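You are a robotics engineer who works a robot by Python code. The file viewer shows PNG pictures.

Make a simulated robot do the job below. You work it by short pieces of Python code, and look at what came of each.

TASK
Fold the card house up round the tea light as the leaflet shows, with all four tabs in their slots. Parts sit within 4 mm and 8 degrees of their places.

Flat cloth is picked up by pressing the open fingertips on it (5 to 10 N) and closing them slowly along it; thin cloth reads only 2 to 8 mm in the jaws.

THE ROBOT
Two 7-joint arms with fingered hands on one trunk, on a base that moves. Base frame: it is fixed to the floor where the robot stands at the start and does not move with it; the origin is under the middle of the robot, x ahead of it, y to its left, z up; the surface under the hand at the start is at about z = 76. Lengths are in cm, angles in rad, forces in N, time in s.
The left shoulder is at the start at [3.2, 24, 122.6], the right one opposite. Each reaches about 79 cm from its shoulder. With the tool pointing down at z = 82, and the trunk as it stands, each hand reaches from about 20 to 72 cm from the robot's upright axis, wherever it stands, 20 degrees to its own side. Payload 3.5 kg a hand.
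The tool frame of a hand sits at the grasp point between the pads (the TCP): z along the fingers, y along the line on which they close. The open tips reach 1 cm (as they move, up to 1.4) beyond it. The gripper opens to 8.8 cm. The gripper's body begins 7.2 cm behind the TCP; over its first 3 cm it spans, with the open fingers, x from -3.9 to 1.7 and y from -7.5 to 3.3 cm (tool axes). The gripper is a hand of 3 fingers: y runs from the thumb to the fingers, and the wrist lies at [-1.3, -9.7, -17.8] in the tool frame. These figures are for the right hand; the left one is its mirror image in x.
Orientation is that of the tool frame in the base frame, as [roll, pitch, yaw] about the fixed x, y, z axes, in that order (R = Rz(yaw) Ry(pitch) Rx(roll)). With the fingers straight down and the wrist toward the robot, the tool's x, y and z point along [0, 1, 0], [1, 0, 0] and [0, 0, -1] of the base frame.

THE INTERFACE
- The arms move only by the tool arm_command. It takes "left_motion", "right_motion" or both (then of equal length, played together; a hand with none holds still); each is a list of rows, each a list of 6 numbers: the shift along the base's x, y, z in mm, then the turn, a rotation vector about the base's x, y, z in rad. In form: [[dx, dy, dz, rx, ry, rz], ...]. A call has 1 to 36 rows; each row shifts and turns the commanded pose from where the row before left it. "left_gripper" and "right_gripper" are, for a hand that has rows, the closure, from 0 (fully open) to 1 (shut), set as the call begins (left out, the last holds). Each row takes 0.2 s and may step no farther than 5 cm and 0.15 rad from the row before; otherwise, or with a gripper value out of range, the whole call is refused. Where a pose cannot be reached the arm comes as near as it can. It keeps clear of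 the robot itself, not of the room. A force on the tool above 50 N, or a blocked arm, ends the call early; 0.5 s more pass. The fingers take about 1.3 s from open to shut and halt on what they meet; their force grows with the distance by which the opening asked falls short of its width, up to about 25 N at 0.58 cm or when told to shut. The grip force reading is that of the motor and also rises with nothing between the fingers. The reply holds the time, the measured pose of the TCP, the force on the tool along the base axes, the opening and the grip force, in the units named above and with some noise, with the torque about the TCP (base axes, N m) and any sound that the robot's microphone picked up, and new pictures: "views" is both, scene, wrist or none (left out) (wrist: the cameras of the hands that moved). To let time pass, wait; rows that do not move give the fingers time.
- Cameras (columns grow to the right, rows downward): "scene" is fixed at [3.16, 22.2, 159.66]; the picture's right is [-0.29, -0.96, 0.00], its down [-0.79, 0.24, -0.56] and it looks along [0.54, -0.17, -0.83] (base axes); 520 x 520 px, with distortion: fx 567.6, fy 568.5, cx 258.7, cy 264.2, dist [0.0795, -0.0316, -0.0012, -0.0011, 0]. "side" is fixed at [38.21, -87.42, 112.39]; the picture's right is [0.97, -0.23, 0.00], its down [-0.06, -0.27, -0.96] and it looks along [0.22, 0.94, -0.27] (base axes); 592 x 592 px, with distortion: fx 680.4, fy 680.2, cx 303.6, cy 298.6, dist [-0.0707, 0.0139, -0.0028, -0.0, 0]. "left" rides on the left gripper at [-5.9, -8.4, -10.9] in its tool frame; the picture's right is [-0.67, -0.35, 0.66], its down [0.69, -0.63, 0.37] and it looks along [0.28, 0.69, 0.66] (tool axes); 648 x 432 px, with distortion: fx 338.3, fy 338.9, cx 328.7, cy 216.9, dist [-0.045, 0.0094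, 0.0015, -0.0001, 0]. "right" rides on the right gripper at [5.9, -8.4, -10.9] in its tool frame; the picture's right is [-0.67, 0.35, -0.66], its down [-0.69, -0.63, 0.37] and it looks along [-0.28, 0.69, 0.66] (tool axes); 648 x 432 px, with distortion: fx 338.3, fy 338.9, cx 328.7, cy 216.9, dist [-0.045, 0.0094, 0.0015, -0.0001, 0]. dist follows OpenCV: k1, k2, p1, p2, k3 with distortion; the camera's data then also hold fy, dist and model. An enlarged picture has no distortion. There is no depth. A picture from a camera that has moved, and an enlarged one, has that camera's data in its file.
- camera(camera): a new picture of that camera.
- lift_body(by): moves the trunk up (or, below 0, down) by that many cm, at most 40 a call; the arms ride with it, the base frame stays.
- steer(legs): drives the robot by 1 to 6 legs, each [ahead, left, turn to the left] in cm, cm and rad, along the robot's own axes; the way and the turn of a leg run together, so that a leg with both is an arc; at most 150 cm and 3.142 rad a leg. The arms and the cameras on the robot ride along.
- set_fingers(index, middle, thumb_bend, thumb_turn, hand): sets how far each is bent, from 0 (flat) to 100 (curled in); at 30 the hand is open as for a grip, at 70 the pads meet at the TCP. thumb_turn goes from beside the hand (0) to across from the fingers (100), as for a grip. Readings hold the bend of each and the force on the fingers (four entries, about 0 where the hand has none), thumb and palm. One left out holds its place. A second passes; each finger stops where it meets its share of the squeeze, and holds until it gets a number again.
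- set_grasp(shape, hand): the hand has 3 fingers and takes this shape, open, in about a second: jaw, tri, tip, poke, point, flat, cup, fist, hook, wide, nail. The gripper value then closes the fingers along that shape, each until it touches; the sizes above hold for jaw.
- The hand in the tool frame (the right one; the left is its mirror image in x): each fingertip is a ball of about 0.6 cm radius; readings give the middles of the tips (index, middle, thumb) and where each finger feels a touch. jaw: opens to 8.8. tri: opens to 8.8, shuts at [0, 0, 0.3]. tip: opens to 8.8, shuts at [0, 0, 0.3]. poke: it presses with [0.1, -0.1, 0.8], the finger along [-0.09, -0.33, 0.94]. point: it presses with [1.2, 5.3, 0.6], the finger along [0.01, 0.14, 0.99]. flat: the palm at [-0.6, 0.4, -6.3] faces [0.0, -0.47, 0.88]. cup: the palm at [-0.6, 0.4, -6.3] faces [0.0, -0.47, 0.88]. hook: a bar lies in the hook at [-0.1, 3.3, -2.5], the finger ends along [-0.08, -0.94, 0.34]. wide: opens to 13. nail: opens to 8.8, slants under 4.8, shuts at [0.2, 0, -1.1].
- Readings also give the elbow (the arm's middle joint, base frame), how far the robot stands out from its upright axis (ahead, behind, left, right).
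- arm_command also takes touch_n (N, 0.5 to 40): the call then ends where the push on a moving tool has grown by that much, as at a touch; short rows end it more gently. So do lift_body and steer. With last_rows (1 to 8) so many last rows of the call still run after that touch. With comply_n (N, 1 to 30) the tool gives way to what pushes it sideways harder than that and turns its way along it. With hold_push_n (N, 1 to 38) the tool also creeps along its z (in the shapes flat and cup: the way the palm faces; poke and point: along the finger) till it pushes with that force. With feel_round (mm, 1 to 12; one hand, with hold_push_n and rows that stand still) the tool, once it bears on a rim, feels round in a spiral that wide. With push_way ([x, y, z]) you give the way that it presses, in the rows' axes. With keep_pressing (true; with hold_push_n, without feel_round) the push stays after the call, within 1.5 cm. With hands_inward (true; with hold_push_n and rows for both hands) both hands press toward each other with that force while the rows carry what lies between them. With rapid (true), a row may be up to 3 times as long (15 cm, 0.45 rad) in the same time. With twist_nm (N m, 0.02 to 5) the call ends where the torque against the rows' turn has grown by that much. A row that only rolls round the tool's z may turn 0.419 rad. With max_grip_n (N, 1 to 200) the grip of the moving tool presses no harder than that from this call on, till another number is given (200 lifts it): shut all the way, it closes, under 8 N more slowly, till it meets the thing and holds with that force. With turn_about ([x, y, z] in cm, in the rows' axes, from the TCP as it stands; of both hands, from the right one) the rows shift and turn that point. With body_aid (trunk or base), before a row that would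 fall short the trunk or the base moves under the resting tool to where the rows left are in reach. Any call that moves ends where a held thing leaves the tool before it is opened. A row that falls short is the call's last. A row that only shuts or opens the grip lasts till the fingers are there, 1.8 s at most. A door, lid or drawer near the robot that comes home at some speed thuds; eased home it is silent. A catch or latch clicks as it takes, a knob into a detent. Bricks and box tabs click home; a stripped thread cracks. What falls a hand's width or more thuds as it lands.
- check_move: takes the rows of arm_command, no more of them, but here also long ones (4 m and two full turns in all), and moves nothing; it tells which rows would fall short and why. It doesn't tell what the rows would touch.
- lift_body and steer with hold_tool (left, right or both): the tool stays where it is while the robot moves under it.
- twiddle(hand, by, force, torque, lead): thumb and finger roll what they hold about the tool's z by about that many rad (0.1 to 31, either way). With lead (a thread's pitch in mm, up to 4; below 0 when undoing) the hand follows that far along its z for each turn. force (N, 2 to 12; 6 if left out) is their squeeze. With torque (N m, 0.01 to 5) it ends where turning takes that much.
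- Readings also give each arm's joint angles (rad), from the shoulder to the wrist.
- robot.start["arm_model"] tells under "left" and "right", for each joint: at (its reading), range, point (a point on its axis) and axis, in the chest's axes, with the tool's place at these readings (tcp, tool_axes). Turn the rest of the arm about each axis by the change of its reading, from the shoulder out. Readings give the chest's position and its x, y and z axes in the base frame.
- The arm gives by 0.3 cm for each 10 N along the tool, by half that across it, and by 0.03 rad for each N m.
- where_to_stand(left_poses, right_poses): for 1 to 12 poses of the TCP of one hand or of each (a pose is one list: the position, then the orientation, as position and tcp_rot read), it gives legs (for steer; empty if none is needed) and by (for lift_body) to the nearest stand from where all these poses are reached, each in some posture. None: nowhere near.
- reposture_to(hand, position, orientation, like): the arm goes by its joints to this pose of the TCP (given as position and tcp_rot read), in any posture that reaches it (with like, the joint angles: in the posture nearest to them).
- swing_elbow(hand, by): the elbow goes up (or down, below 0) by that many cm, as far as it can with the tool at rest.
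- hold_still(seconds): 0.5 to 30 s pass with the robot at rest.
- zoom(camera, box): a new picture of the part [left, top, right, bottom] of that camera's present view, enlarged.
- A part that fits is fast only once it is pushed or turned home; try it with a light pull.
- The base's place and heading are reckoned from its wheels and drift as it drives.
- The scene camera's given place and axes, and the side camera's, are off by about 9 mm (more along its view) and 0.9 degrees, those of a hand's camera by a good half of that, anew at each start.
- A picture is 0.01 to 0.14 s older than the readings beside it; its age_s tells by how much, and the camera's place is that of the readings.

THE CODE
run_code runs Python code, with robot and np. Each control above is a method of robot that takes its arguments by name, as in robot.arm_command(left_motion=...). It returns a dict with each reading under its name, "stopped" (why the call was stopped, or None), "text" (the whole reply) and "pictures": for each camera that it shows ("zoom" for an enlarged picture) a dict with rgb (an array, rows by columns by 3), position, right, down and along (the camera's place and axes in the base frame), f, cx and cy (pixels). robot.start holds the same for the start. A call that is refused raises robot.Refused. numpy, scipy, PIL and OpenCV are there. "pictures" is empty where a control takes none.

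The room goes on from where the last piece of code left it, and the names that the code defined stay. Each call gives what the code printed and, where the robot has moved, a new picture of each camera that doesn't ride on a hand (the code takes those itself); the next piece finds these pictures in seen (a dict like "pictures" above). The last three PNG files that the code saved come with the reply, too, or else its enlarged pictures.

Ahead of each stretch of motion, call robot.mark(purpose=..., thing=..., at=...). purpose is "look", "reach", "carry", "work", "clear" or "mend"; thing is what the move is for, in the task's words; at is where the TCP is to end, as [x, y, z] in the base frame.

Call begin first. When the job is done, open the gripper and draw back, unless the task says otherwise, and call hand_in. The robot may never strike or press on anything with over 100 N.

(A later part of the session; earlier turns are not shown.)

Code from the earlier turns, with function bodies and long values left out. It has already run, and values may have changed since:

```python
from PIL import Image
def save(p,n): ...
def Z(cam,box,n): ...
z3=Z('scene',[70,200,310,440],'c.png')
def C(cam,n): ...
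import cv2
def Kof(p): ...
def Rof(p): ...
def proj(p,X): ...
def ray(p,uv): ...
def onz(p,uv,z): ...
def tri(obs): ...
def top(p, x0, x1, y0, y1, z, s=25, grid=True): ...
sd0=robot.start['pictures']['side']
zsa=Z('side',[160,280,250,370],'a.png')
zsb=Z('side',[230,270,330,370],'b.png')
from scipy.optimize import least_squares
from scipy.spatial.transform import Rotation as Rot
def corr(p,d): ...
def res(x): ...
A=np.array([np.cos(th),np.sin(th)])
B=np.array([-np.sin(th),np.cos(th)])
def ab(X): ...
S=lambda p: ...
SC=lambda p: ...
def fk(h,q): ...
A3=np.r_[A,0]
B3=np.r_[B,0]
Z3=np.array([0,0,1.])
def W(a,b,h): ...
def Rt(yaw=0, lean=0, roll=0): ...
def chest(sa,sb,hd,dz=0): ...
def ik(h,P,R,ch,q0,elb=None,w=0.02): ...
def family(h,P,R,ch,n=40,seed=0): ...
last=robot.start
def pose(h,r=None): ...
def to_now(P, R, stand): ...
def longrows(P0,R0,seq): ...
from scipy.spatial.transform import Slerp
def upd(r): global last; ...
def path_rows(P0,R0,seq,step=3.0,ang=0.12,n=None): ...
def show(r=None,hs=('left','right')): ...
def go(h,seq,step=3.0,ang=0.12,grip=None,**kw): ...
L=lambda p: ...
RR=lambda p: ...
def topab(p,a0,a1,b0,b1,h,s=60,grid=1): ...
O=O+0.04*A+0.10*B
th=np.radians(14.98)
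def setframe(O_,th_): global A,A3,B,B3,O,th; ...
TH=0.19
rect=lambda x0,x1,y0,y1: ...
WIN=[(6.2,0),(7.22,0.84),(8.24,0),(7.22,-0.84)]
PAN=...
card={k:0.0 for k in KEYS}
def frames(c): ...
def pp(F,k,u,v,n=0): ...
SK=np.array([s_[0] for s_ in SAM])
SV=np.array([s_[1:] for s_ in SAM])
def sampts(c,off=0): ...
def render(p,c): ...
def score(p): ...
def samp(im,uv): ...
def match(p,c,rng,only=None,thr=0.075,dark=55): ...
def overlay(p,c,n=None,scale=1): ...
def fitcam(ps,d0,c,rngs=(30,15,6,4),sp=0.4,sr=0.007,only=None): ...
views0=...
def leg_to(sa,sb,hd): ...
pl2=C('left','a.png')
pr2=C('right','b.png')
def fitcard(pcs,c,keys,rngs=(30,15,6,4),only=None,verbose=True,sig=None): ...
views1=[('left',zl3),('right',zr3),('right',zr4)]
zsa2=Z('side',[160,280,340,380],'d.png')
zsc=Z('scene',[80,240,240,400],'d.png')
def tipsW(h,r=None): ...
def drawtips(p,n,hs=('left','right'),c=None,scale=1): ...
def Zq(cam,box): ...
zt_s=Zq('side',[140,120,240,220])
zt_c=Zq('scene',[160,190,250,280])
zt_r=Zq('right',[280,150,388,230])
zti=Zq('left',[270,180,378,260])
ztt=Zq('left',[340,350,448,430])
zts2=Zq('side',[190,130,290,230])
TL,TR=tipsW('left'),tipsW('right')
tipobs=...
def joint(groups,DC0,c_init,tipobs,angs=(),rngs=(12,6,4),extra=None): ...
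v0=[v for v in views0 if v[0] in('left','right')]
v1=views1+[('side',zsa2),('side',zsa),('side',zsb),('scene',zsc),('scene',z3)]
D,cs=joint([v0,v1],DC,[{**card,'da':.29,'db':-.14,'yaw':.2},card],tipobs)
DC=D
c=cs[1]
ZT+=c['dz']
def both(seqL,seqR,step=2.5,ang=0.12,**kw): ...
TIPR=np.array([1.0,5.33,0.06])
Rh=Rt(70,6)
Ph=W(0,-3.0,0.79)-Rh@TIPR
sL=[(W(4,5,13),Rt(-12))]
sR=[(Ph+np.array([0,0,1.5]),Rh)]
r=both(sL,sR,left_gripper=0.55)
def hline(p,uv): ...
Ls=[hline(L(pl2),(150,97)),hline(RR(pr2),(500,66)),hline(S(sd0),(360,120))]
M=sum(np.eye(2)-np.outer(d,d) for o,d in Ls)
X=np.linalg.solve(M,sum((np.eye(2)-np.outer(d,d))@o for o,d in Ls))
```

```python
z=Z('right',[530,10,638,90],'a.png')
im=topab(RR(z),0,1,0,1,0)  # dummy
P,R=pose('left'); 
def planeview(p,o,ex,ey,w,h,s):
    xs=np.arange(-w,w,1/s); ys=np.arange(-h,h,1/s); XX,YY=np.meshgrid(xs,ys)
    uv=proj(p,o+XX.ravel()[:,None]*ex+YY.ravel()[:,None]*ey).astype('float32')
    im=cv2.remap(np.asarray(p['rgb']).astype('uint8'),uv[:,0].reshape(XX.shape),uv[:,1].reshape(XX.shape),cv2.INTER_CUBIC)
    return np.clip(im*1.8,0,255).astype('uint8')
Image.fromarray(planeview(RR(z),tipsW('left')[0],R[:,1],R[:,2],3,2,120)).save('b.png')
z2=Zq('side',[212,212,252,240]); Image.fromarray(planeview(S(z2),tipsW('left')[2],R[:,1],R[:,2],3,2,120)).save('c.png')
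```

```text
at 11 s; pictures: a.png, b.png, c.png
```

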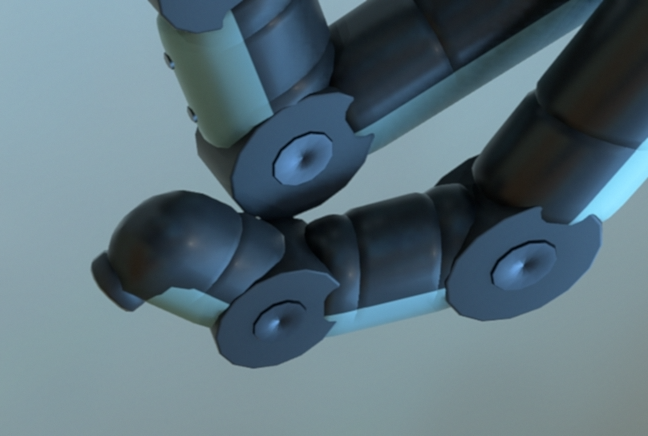

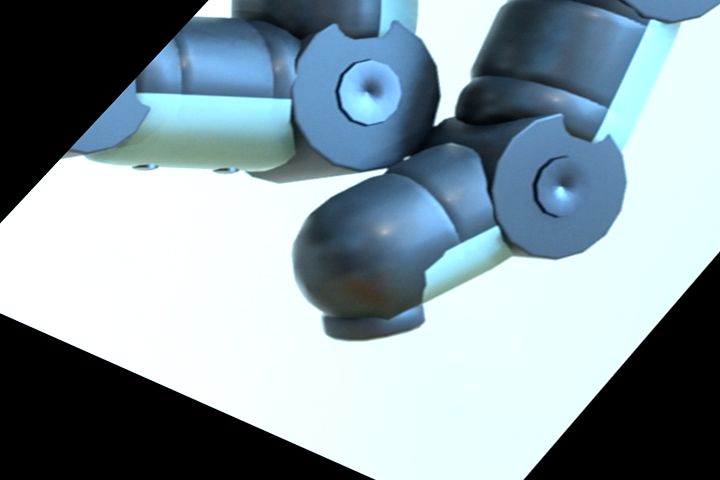

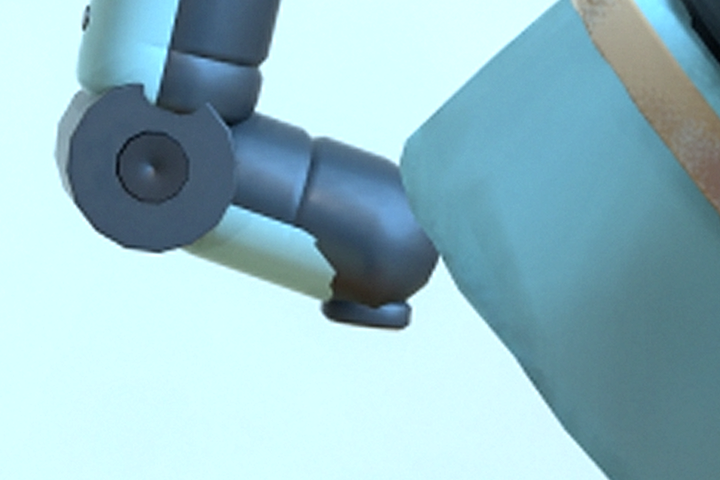

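```python
robot.mark(purpose='work',thing='hold the card house floor down',at=[float(v) for v in Ph])
P,R=pose('right')
r=go('right',[(Ph-np.array([0,0,0.4]),Rh)],step=0.35,touch_n=3); show(r,['right'])
r=upd(robot.arm_command(right_motion=[[0]*6]*6,hold_push_n=12,keep_pressing=True,push_way=[0,0,-1])); show(r,['right']); print(r['text'][:300])
print({k:v for k,v in r.items() if 'touch' in k})
```

```text
t 12.6 stopped: stopped in row 6 (right hand): the force on the tool changed by as much as was asked; the commanded pose now lies on the row's line, as far along as the tool got []
  right tcp [-0.91 -8.3  -0.  ] F(a,b,z) [ 1.1 -0.1  2.6] open 0.0 ff [1.9, 0.0, 0.0, 0.1, 0.1, 0.0] elbow [-11.16 -40.86 110.79] q [ 1.25  0.22 -1.86  1.2  -2.34  0.21 -2.6 ]
    tips [[-0.17, -2.85, 0.65], [-0.52, -9.64, 4.79], [-1.46, -5.57, 2.43]] bend [28.0, 100.0, 100.0, 88.0]
t 14.3 stopped: None []
  right tcp [-0.86 -8.35 -0.2 ] F(a,b,z) [-0.7 -2.  10.9] open 0.0 ff [10.8, 0.0, 0.0, 0.0, 0.0, 0.0] elbow [-11.52 -40.96 110.7 ] q [ 1.24  0.22 -1.86  1.18 -2.33  0.18 -2.6 ]
    tips [[-0.24, -2.82, 0.51], [-0.48, -9.76, 4.57], [-1.42, -5.66, 2.27]] bend [28.0, 100.0, 100.0, 88.0]
t: 14.3
left_position: [56.29, 35.99, 88.95]
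left_tcp_rot: [-3.14, 0.0, 1.628]
left_wrist_force: [-0.3, 0.5, -0.6]
left_mean force: [0.12, 0.07, 0.05]
left_torque: [0.0, 0.02, -0.02]
left_opening: 4.02
left_grasp_force: 0.0
left_shape: nail
left_bend: [60.0, 93.0, 39.0, 100.0]
left_finger forces: [0
{'right_touch': [[1.23, 5.58, 0.39], None, None]}
at 14 s; pictures: scene, side
```

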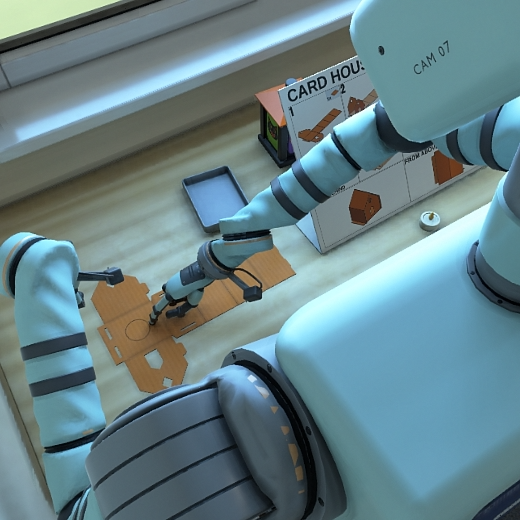

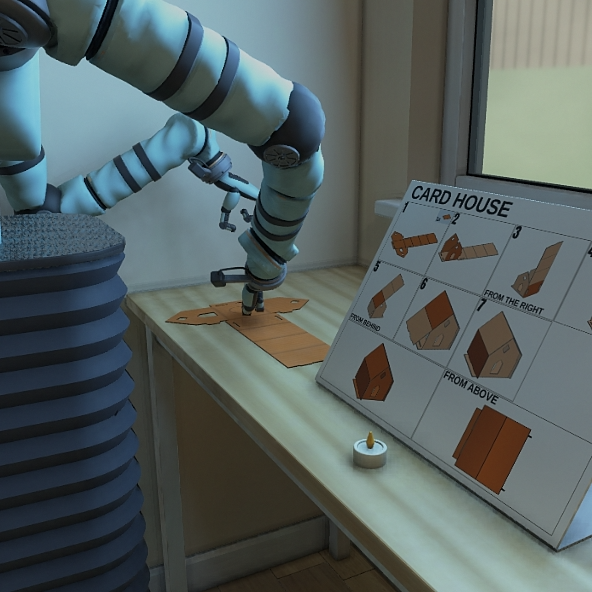

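```python
TI=np.array([-0.08,2.6,-1.11]); TT=np.array([-0.09,-2.63,-1.11])
Rl=Rt(-25,-4.5)
Pl=W(15.2,-0.15,0.73+0.9)-Rl@TI
robot.mark(purpose='reach',thing='back gable',at=[float(v) for v in Pl])
r=go('left',[(Pl+W(-1.2,0.6,3.0)-W(0,0,0),Rt(-23,-4)),(Pl,Rl,1.3)],step=2.5); show(); print(r['stands out'])
zl=Zq('left',[290,170,470,300]); pl=C('left','b.png')
cL=fitcard([L(zl),L(pl)],card,['da','db','dz','yaw'],rngs=(25,12,5,4))
drawtips(L(zl),'a.png',('left',),cL,1.5)
z=Z('side',[270,270,330,330],'c.png')
```

```text
t 16.6 stopped: None []
  left tcp [12.6   1.24  0.92] F(a,b,z) [-0.8  0.1  0.1] open 4.02 ff [0.1, 0.0, 0.1, 0.0, 0.1, 0.1] elbow [-22.52  11.42  98.64] q [ 0.55  0.29 -0.21  1.15  0.84 -1.18  0.08]
    tips [[14.99, 0.04, 1.83], [12.87, 1.94, 4.91], [10.26, 2.24, 2.23]] bend [60.0, 93.0, 39.0, 100.0]
  right tcp [-0.82 -8.25  0.06] F(a,b,z) [-0.7  0.1 12.3] open 0.0 ff [12.1, 0.1, 0.1, 0.1, 0.1, 0.1] elbow [-11.17 -41.02 110.6 ] q [ 1.24  0.22 -1.86  1.18 -2.34  0.18 -2.6 ]
    tips [[-0.09, -3.0, 0.75], [-0.45, -9.68, 4.83], [-1.38, -5.57, 2.53]] bend [28.0, 100.0, 100.0, 88.0]
[61.4, 26.3, 36.9, 30.4]
n [34, 99] med 0.31 {'da': 0.05, 'db': -0.0, 'dz': -0.1, 'yaw': 0.04}
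at 17 s; pictures: scene, side, b.png, a.png, c.png
```

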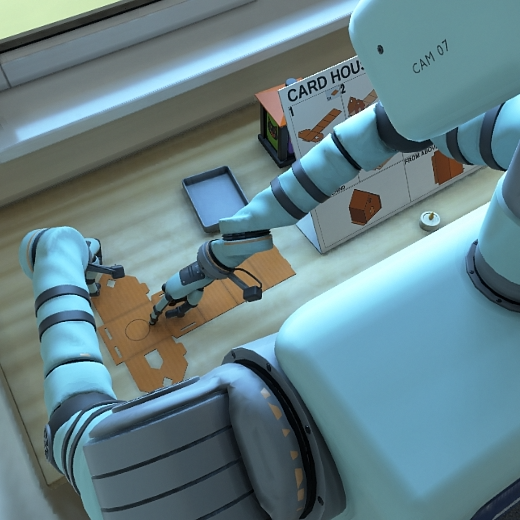

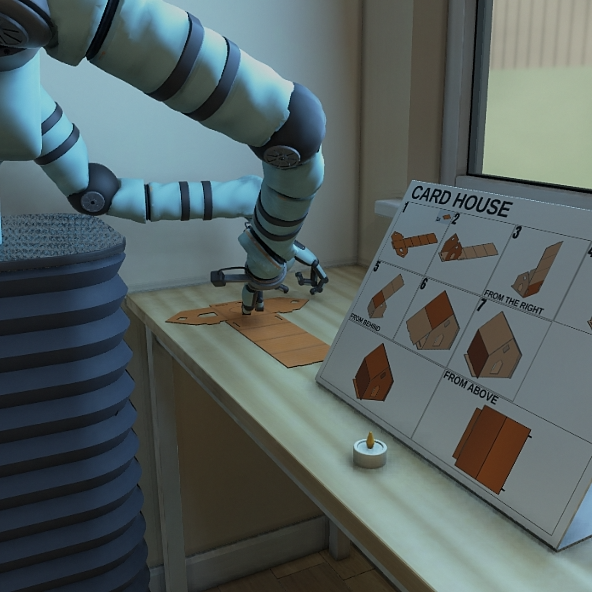

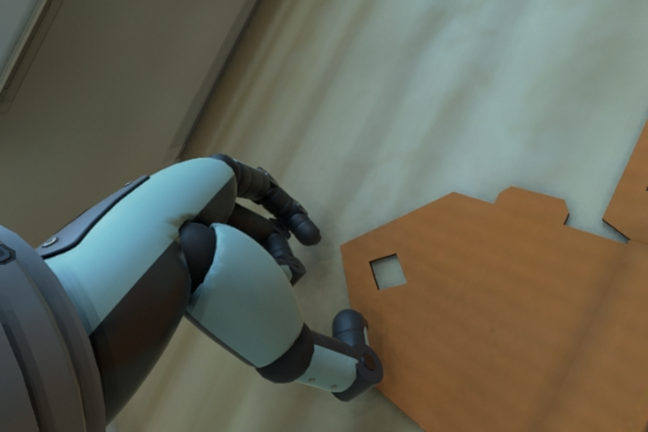

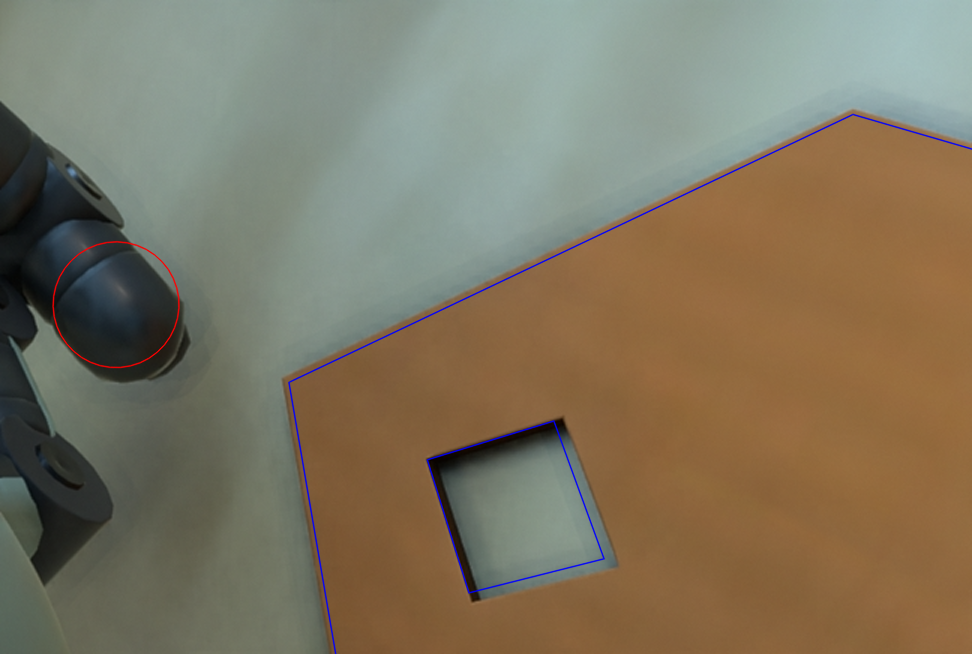

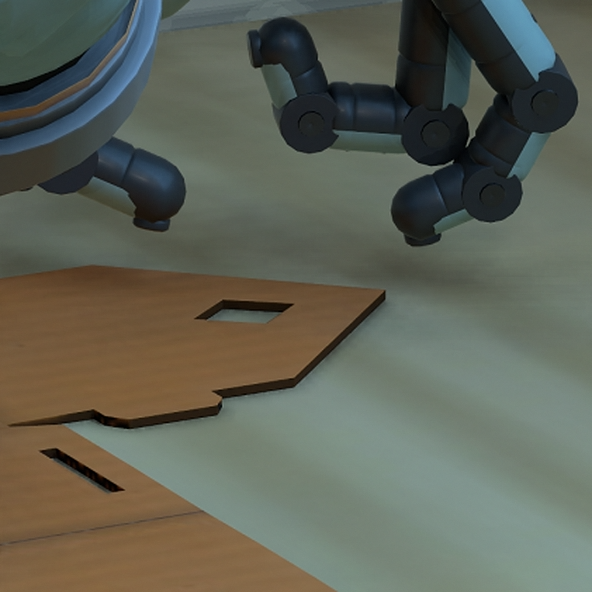

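```python
WIN[:]=[(6.1,0),(7.14,0.87),(8.18,0),(7.14,-0.87)]
def mksam():
    global SK,SV
    SAM=[]
    for k,polys in PAN.items():
        for poly in polys:
            for i in range(len(poly)):
                p0,p1=np.array(poly[i],float),np.array(poly[(i+1)%len(poly)],float); l=np.linalg.norm(p1-p0)
                if l<0.5: continue
                m=max(2,int(l/0.25))
                for t in (np.arange(m)+.5)/m:
                    for n in (-TH/2,TH/2): SAM.append((k,*(p0+(p1-p0)*t),n,*((p1-p0)/l)))
    SK=np.array([s_[0] for s_ in SAM]); SV=np.array([s_[1:] for s_ in SAM])
mksam()
r=robot.camera(camera='left'); print(list(r.keys()))
for i in range(4):
    r=robot.camera(camera='left'); print(r.get('t'),r.get('left_position'),r['pictures']['left']['position'],r.get('left_wrist_force'))
```

```text
['stopped', 'text', 'taken', 'pictures']
None None [57.14 30.13 88.21] None
None None [57.14 30.13 88.21] None
None None [57.14 30.13 88.21] None
None None [57.14 30.13 88.21] None
at 17 s; pictures: none, as the robot has not moved
```

```python
def V(a,b,z): return a*A3+b*B3+z*Z3
def rel(h,steps,grip=None,**kw):
    # steps: (da,db,dz,n) in the card's axes, split in n rows
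    rows=[]
    for s_ in steps:
        n=s_[3]; rv=np.array(s_[4]) if len(s_)>4 else np.zeros(3)
        rows+=[[float(v) for v in np.r_[V(*s_[:3])*10/n,rv/n]]]*n
    a={h+'_motion':rows}
    if grip is not None: a[h+'_gripper']=grip
    return upd(getattr(robot,'arm_command')(**a,**kw))
robot.mark(purpose='work',thing='get the nail under the back gable',at=[float(v) for v in W(14.4,-0.15,0.73)-Rl@TI])
r=rel('left',[(0.2,-0.2,-0.7,2),(0,0,-1.0,7)],touch_n=2); show(r,['left']); print(r.get('left_touch'))
r=rel('left',[(-1.2,0,0,10)],touch_n=4); show(r); print(r.get('left_touch'))
z=Z('side',[280,280,330,320],'a.png'); z=Z('left',[270,200,378,280],'b.png')
```

```text
t 18.5 stopped: stopped in row 7 (left hand): the force on the tool changed by as much as was asked; the commanded pose now lies on the row's line, as far along as the tool got []
  left tcp [13.01  0.81 -0.18] F(a,b,z) [-0.4 -1.1  0.9] open 4.0 ff [1.9, 0.0, 0.1, 0.1, 0.1, 0.1] elbow [-22.23  10.64  98.35] q [ 0.56  0.28 -0.22  1.09  0.83 -1.13  0.04]
    tips [[15.33, -0.38, 0.77], [13.27, 1.52, 3.8], [10.59, 1.91, 1.07]] bend [61.0, 93.0, 39.0, 100.0]
[[-0.41, 2.29, -0.32], None, None]
t 21.2 stopped: stopped in row 10 (left hand): the force on the tool changed by as much as was asked; the commanded pose now lies on the row's line, as far along as the tool got []
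  left tcp [11.96  0.89  0.04] F(a,b,z) [ 2.6 -1.8  2.1] open 4.07 ff [3.4, 0.1, 0.0, 0.0, 0.1, 0.0] elbow [-23.15  11.15  97.7 ] q [ 0.52  0.28 -0.22  1.16  0.82 -1.16  0.07]
    tips [[14.4, -0.21, 0.89], [12.22, 1.59, 4.02], [9.5, 1.91, 1.33]] bend [60.0, 93.0, 39.0, 100.0]
  right tcp [-0.8  -8.23  0.06] F(a,b,z) [ 0.3  1.6 12.6] open 8.05 ff [11.8, 0.1, 0.0, 0.0, 0.0, 0.0] elbow [-11.25 -40.86 110.3 ] q [ 1.24  0.22 -1.86  1.18 -2.34  0.18 -2.6 ]
    tips [[-0.23, -2.87, 0.69], [-0.42, -9.66, 4.83], [-1.35, -5.54, 2.54]] bend [29.0, 100.0, 100.0, 88.0]
[[0.06, 2.29, -0.56], None, None]
at 21 s; pictures: scene, side, a.png, b.png
```

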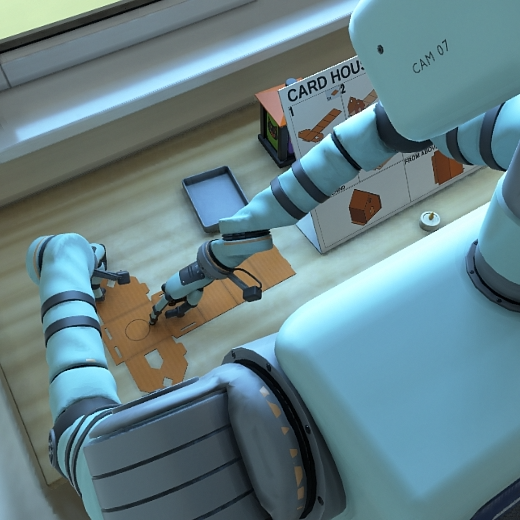

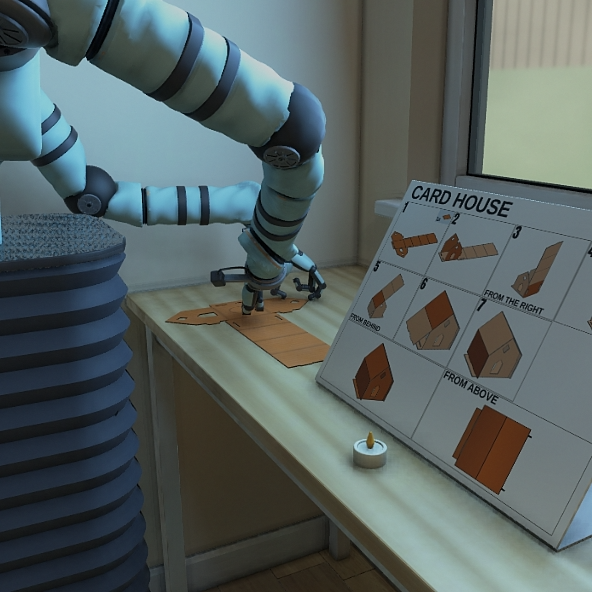

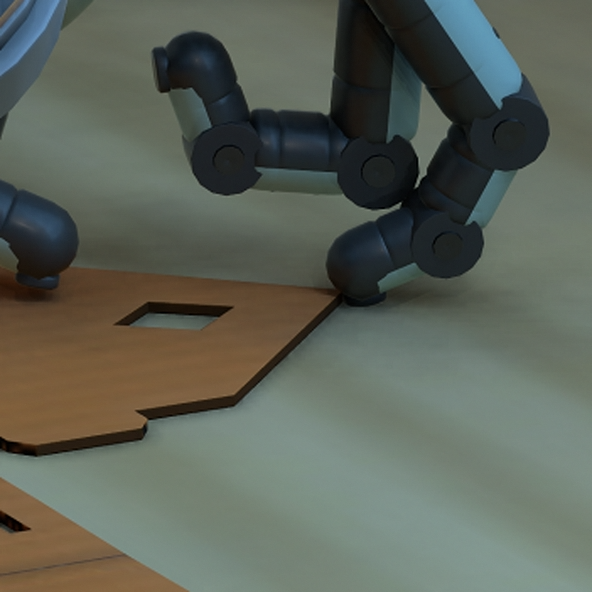

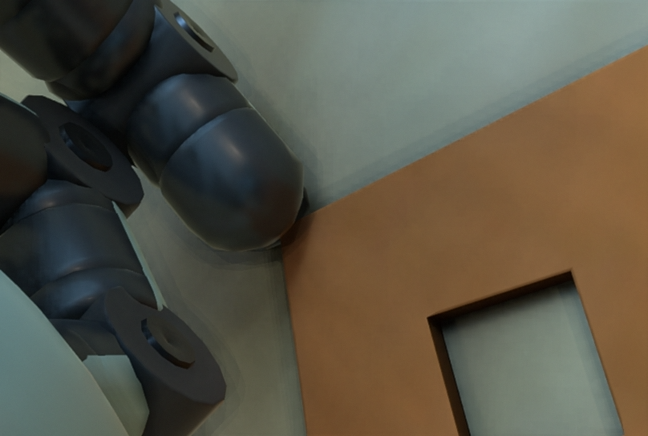

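```python
def arc_steps(sg,t0,t1,dt,rad=10.15):
    ts=np.radians(np.linspace(t0,t1,int(np.ceil(abs(t1-t0)/dt))+1))
    return [(sg*rad*(np.cos(b)-np.cos(a)),0,rad*(np.sin(b)-np.sin(a)),1) for a,b in zip(ts[:-1],ts[1:])]
robot.mark(purpose='work',thing='fold the back gable up',at=[float(v) for v in pose('left')[0]+V(-1.4,0,5)])
r=rel('left',arc_steps(1,1,7,2)+arc_steps(1,7,30,3.5),hold_push_n=3,push_way=[float(v) for v in -A3]); show(r); print(r.get('left_touch'))
z=Z('side',[260,250,340,330],'a.png'); pl=C('left','b.png')
```

```text
t 23.7 stopped: None []
  left tcp [10.78  0.87  4.61] F(a,b,z) [0.6 0.4 0.4] open 4.02 ff [0.1, 0.0, 0.0, 0.0, 0.1, 0.0] elbow [-24.17  12.35  97.65] q [ 0.48  0.31 -0.19  1.38  0.87 -1.37  0.21]
    tips [[13.07, -0.27, 5.47], [11.04, 1.57, 8.59], [8.33, 1.95, 5.93]] bend [61.0, 93.0, 39.0, 100.0]
  right tcp [-0.82 -8.21  0.04] F(a,b,z) [ 0.4 -0.  12.2] open 8.05 ff [11.8, 0.0, 0.0, 0.0, 0.0, 0.1] elbow [-11.45 -41.01 110.64] q [ 1.24  0.22 -1.86  1.18 -2.34  0.18 -2.6 ]
    tips [[-0.15, -2.9, 0.79], [-0.44, -9.63, 4.81], [-1.37, -5.52, 2.51]] bend [29.0, 100.0, 100.0, 88.0]
None
at 24 s; pictures: scene, side, a.png, b.png
```

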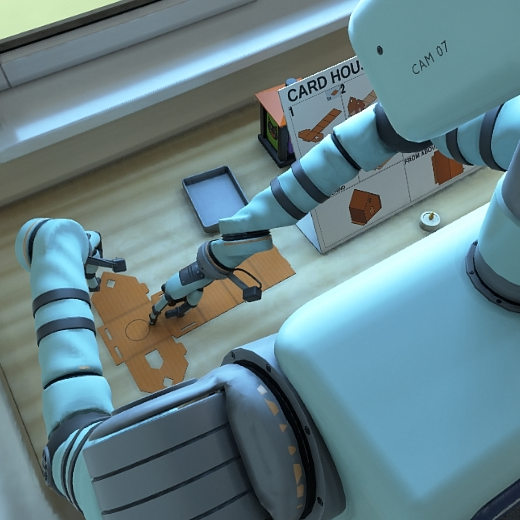

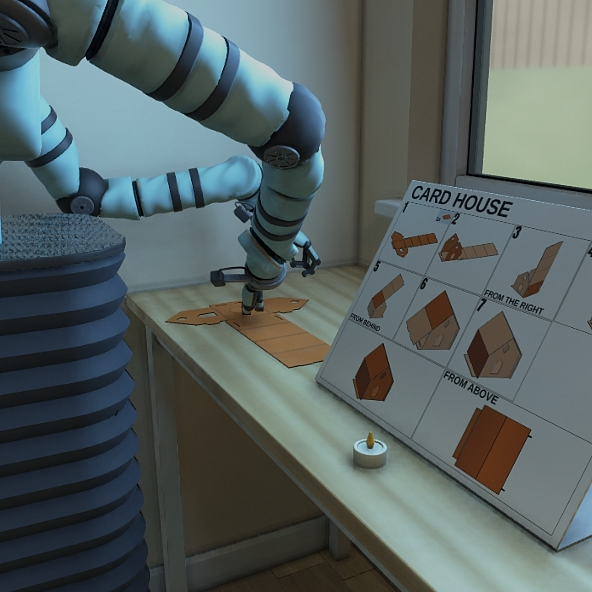

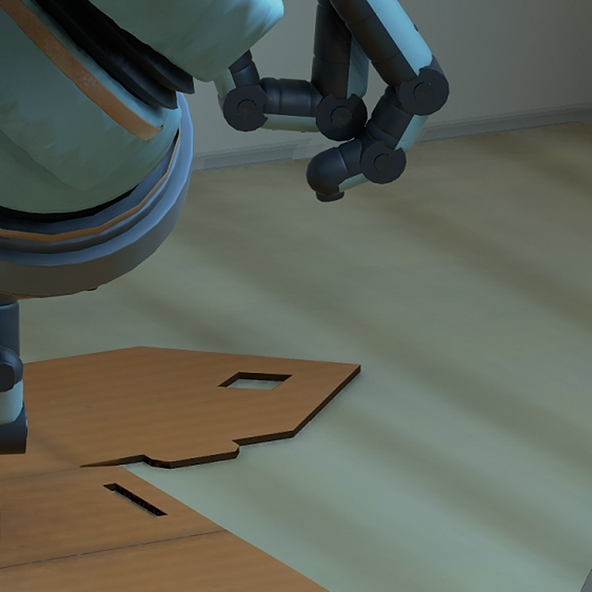

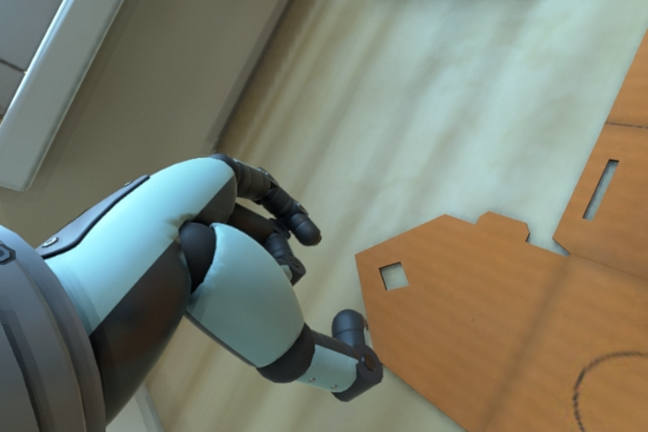

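```python
print(r['text'][:1500])
zs=Zq('side',[255,280,325,330]); zl=Zq('left',[330,170,648,400])
c=fitcard([S(zs),L(zl),L(pl)],card,['da','db','dz','yaw','back'],rngs=(20,10,5,4))
c=fitcard([S(zs)],card,['back'],rngs=(20,10,5,4),only=['back'])
overlay(S(zs),card,'a.png',1.5)
```

```text
t: 23.7
left_position: [63.96, 33.75, 80.5]
left_tcp_rot: [-3.067, 0.002, 1.398]
left_wrist_force: [0.5, 0.5, 0.4]
left_torque: [0.0, -0.05, 0.03]
left_opening: 4.02
left_grasp_force: 0.1
left_shape: nail
left_bend: [61.0, 93.0, 39.0, 100.0]
left_finger forces: [0.1, 0.0, 0.0, 0.0, 0.1, 0.0]
left_fingertips: [[-0.06, 2.49, -1.05], [0.74, -0.36, -3.97], [-0.06, -2.77, -1.12]]
left_joint angles: [0.483, 0.311, -0.192, 1.381, 0.873, -1.372, 0.211]
left_elbow: [27.23, 35.68, 97.65]
right_position: [55.15, 21.95, 75.93]
right_tcp_rot: [3.018, -0.008, 3.063]
right_wrist_force: [0.4, 0.1, 12.2]
right_still pressing with: 12
right_torque: [0.63, 0.11, -0.01]
right_opening: 8.05
right_grasp_force: 0.0
right_shape: point
right_bend: [29.0, 100.0, 100.0, 88.0]
right_finger forces: [11.8, 0.0, 0.0, 0.0, 0.0, 0.1]
right_fingertips: [[1.17, 5.28, -0.09], [-0.79, -0.61, -4.89], [1.45, 2.63, -2.15]]
right_touch: [[1.29, 5.48, 0.26], -, -]
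right_joint angles: [1.237, 0.22, -1.857, 1.176, -2.335, 0.183, -2.601]
right_elbow: [53.48, -12.49, 110.64]
left joints allow a turn about the tool's z of: [1.222, -2.094]
trunk travel left (down, up): [-30.3, 15.2]
robot x, y, heading: [17.34, 0.68, 0.258]
stands out: [59.5, 26.3, 37.9, 30.4]
chest position: [16.07, 0.39, 122.79]
chest axes: [[0.9649, 0.2546, -0.0642], [-0.2551, 0.9669, -0.0004], [0.062, 0.0168, 0.9979]]
n [131, 153, 230] med 0.57 {'da': 0.14, 'db': -0.02, 'dz': -0.14, 'yaw': 0.57, 'back': 0.89}
n [90] med 0.38 {'back': 0.31}
at 24 s; pictures: a.png
```

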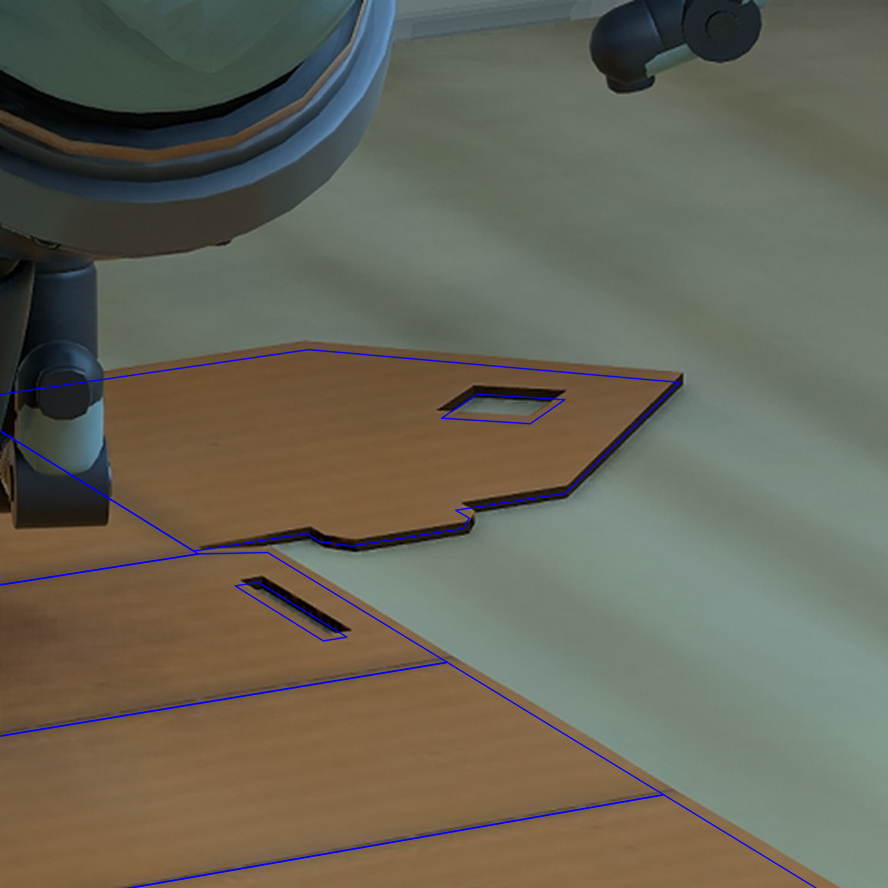

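```python
robot.mark(purpose='mend',thing='get the nail under the back gable again',at=[float(v) for v in W(14.4,-0.15,0.73)-Rl@TI])
r=rel('left',[(1.4,0.1,-1.4,1),(0.45,0,-2.4,2)]); 
r=rel('left',[(0,0,-1.3,7)],touch_n=2); show(r,['left'])
r=rel('left',[(-1.1,0,0,8)],touch_n=4); show(r,['left']); print(r.get('left_touch'))
z=Z('side',[285,285,325,315],'a.png')
robot.mark(purpose='work',thing='fold the back gable up',at=[float(v) for v in pose('left')[0]+V(-0.6,0,3.4)])
def radial(sg,t): return [float(v) for v in -(sg*A3*np.cos(np.radians(t))+Z3*np.sin(np.radians(t)))]
r=rel('left',arc_steps(1,1,7,2)+arc_steps(1,7,20,3.5),hold_push_n=4,push_way=radial(1,10),keep_pressing=True); show(r); print(r.get('left_touch'),r['left_fingertips'])
z=Z('side',[270,260,330,320],'b.png'); z=Z('left',[270,200,378,280],'c.png')
```

```text
t 26.7 stopped: stopped in row 7 (left hand): the force on the tool changed by as much as was asked; the commanded pose now lies on the row's line, as far along as the tool got []
  left tcp [12.75  0.99 -0.25] F(a,b,z) [-1.8 -0.6  1.6] open 4.01 ff [1.5, 0.1, 0.1, 0.0, 0.0, 0.0] elbow [-22.38  11.25  98.42] q [ 0.55  0.28 -0.22  1.11  0.83 -1.14  0.05]
    tips [[15.04, -0.15, 0.61], [13.0, 1.69, 3.74], [10.31, 2.01, 0.96]] bend [60.0, 93.0, 39.0, 100.0]
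t 29.3 stopped: stopped in row 8 (left hand): the force on the tool changed by as much as was asked; the commanded pose now lies on the row's line, as far along as the tool got []
  left tcp [11.9   1.    0.05] F(a,b,z) [ 3.7 -0.3  1.1] open 4.11 ff [4.7, 0.0, 0.0, 0.0, 0.0, 0.1] elbow [-23.18  11.55  97.91] q [ 0.52  0.29 -0.22  1.17  0.82 -1.16  0.08]
    tips [[14.4, -0.06, 0.87], [12.16, 1.7, 4.04], [9.46, 2.02, 1.26]] bend [58.0, 93.0, 39.0, 100.0]
[[-0.02, 2.42, -0.53], None, None]
t 31.2 stopped: None []
  left tcp [11.03  1.05  3.09] F(a,b,z) [-0.2 -0.1 -0.6] open 3.99 ff [0.0, 0.0, 0.0, 0.0, 0.0, 0.1] elbow [-24.12  12.43  97.78] q [ 0.49  0.31 -0.2   1.32  0.86 -1.3   0.17]
    tips [[13.43, -0.12, 4.01], [11.29, 1.75, 7.08], [8.6, 2.07, 4.3]] bend [60.0, 93.0, 39.0, 100.0]
  right tcp [-0.97 -8.14 -0.03] F(a,b,z) [-0.7  0.4 13. ] open 0.0 ff [12.4, 0.1, 0.1, 0.0, 0.1, 0.1] elbow [-11.33 -40.9  110.52] q [ 1.24  0.22 -1.86  1.18 -2.34  0.18 -2.6 ]
    tips [[-0.39, -2.84, 0.6], [-0.6, -9.57, 4.74], [-1.53, -5.46, 2.45]] bend [29.0, 100.0, 100.0, 88.0]
None [[-0.04, 2.59, -1.12], [0.74, -0.36, -3.97], [-0.11, -2.72, -1.01]]
at 31 s; pictures: scene, side, a.png, b.png, c.png
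```

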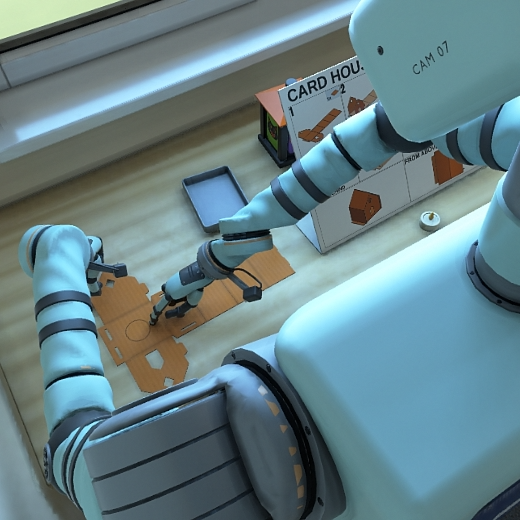

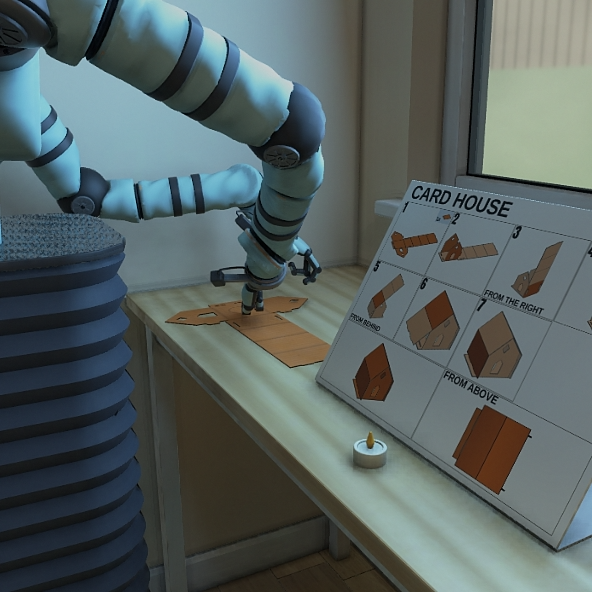

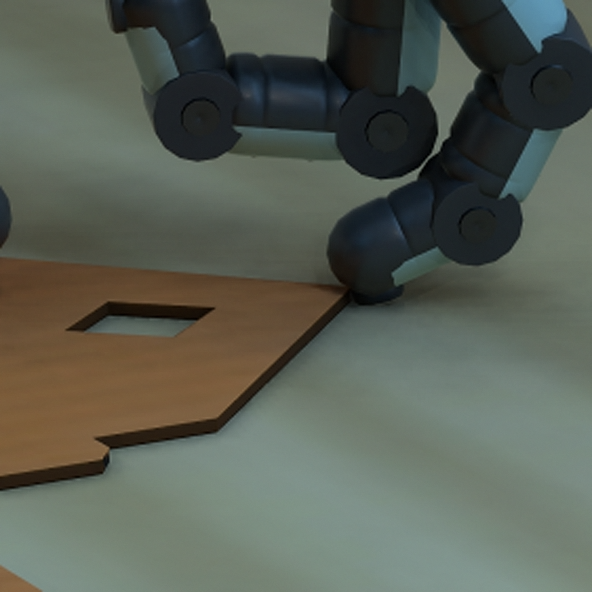

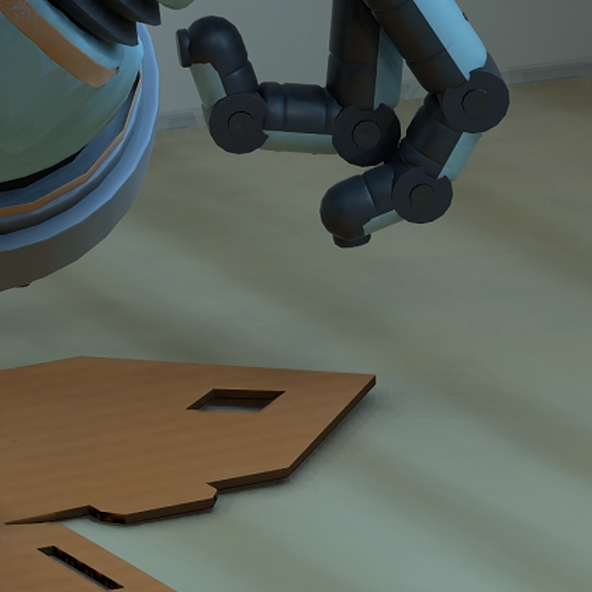

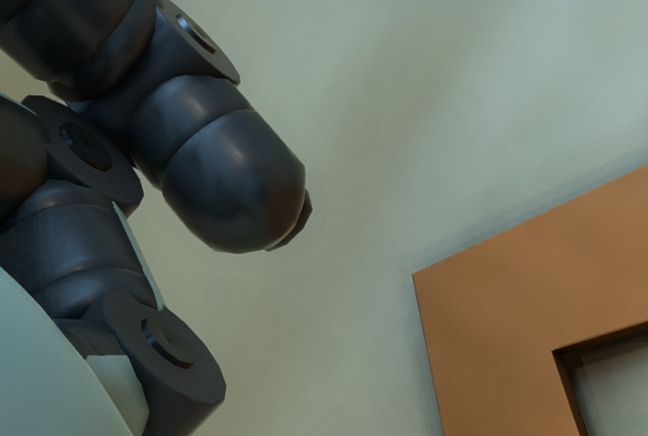

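```python
zs=Zq('side',[255,280,325,330]); c=fitcard([S(zs)],card,['back'],rngs=(20,10,5,4),only=['back'])
robot.mark(purpose='mend',thing='get the nail under the back gable again',at=[float(v) for v in W(14.4,-0.15,0.73)-Rl@TI])
r=rel('left',[(1.1,0,-0.9,1),(0.45,0,-1.6,2)]); 
r=rel('left',[(0,0,-1.4,8)],touch_n=5); show(r,['left']); print(r.get('left_touch'),r['left_fingertips'])
z=Z('side',[290,280,330,320],'a.png')
r=rel('left',[(-0.9,0,0,8),(0,0,0,2)],hold_push_n=5,push_way=[0,0,-1],keep_pressing=True); show(r,['left']); print(r.get('left_touch'),r['left_fingertips'],r.get('left_mean force'))
z=Z('side',[290,280,330,320],'b.png'); z=Z('left',[270,200,378,280],'c.png')
```

```text
n [75] med 0.86 {'back': 1.73}
t 34.4 stopped: stopped in row 8 (left hand): the force on the tool changed by as much as was asked; the commanded pose now lies on the row's line, as far along as the tool got []
  left tcp [12.7   1.01 -0.05] F(a,b,z) [ 0.7 -0.1  3.4] open 3.89 ff [3.6, 0.0, 0.0, 0.1, 0.1, 0.1] elbow [-22.52  10.88  98.22] q [ 0.55  0.28 -0.22  1.11  0.83 -1.14  0.06]
    tips [[14.99, -0.09, 0.79], [12.95, 1.72, 3.93], [10.26, 2.03, 1.15]] bend [61.0, 93.0, 39.0, 100.0]
[[-0.45, 2.27, -0.42], None, None] [[-0.03, 2.47, -1.02], [0.74, -0.36, -3.97], [-0.11, -2.72, -1.01]]
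t 36.7 stopped: None []
  left tcp [11.91  0.99 -0.03] F(a,b,z) [2.4 0.1 5.4] open 3.99 ff [5.4, 0.1, 0.0, 0.1, 0.0, 0.0] elbow [-23.22  11.2   97.77] q [ 0.52  0.29 -0.22  1.16  0.82 -1.15  0.08]
    tips [[14.34, -0.15, 0.79], [12.15, 1.69, 3.96], [9.46, 2.07, 1.24]] bend [60.0, 93.0, 39.0, 100.0]
[[-0.3, 2.28, -0.43], None, None] [[0.0, 2.62, -1.01], [0.74, -0.36, -3.97], [-0.05, -2.76, -1.08]] [2.25, 0.05, 4.35]
at 37 s; pictures: scene, side, a.png, b.png, c.png
```

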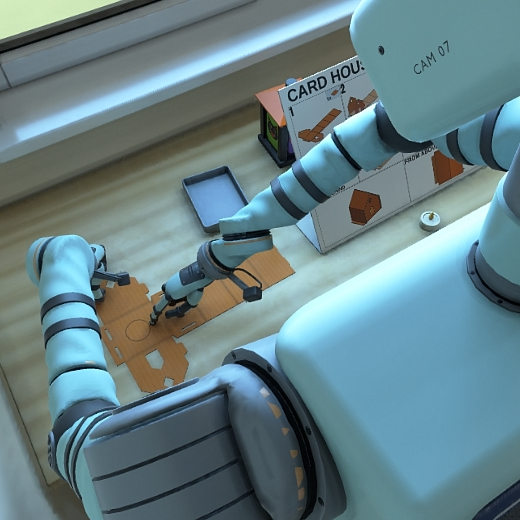

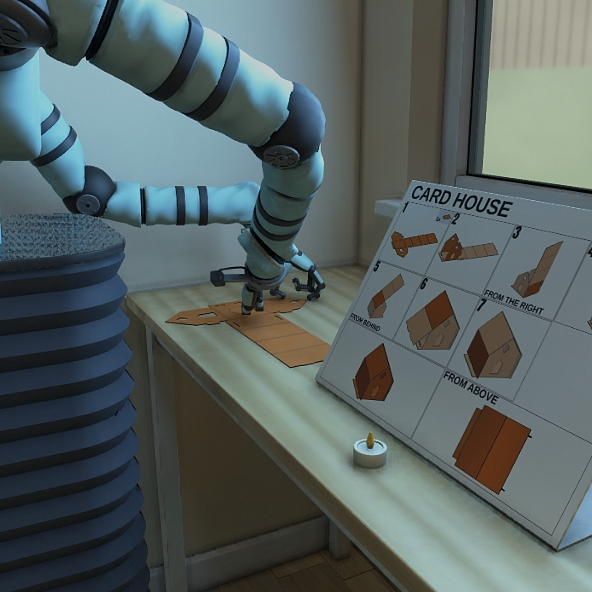

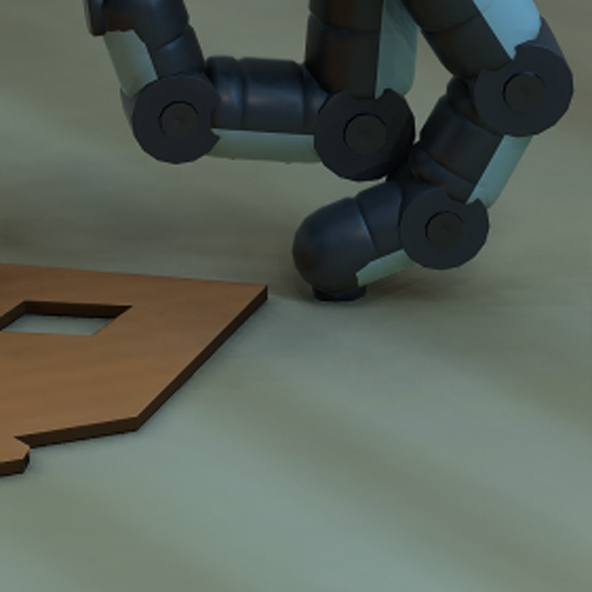

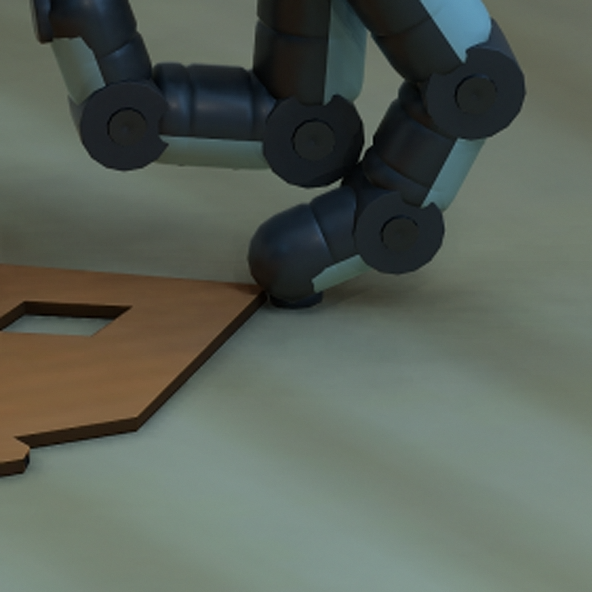

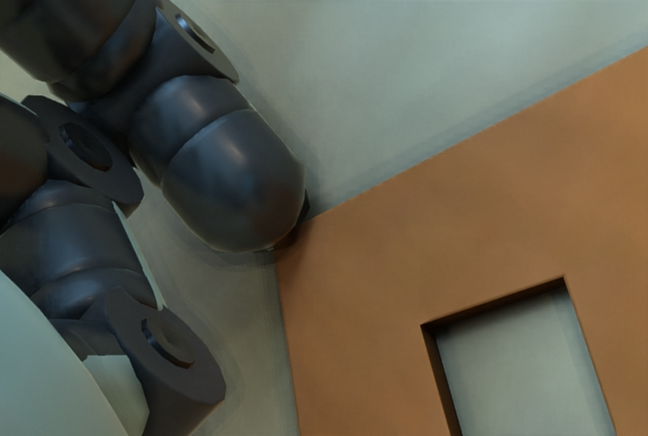

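```python
robot.mark(purpose='work',thing='fold the back gable up',at=[float(v) for v in pose('left')[0]+V(-0.3,0,1.5)])
def st1(h='left'):
    r=last; F=np.array(r.get(h+'_mean force',r[h+'_wrist_force'])); t=ab(tipsW(h))-[0,0,ZT]
    print(r['t'],r['stopped'],'tips',np.round(t[[0,2]],2).tolist(),'F',np.round([F@A3,F@B3,F[2]],2),'ff',r[h+'_finger forces'],'touch',r.get(h+'_touch'),'bend',r[h+'_bend'])
r=rel('left',[(-0.3,0,0,2),(0,0,0,2)],hold_push_n=5,push_way=[0,0,-1],keep_pressing=True); st1()
z=Z('side',[290,280,330,320],'a.png')
r=rel('left',[(0,0,0.3,1)]+arc_steps(1,0,8,2)+[(0,0,0,3)]); st1()
z=Z('side',[290,272,330,312],'b.png'); z=Z('left',[270,200,378,280],'c.png')
```

```text
37.8 None tips [[14.27, -0.3, 0.74], [9.24, 1.95, 1.08]] F [5.6  1.64 4.84] ff [9.3, 0.1, 0.0, 0.0, 0.1, 0.0] touch [[-0.13, 2.49, -0.47], None, None] bend [58.0, 93.0, 39.0, 100.0]
39.5 None tips [[13.55, -0.12, 2.17], [8.85, 2.1, 2.59]] F [-0.36 -0.42  0.26] ff [0.0, 0.0, 0.1, 0.1, 0.0, 0.0] touch None bend [60.0, 93.0, 39.0, 100.0]
at 40 s; pictures: scene, side, a.png, b.png, c.png
```

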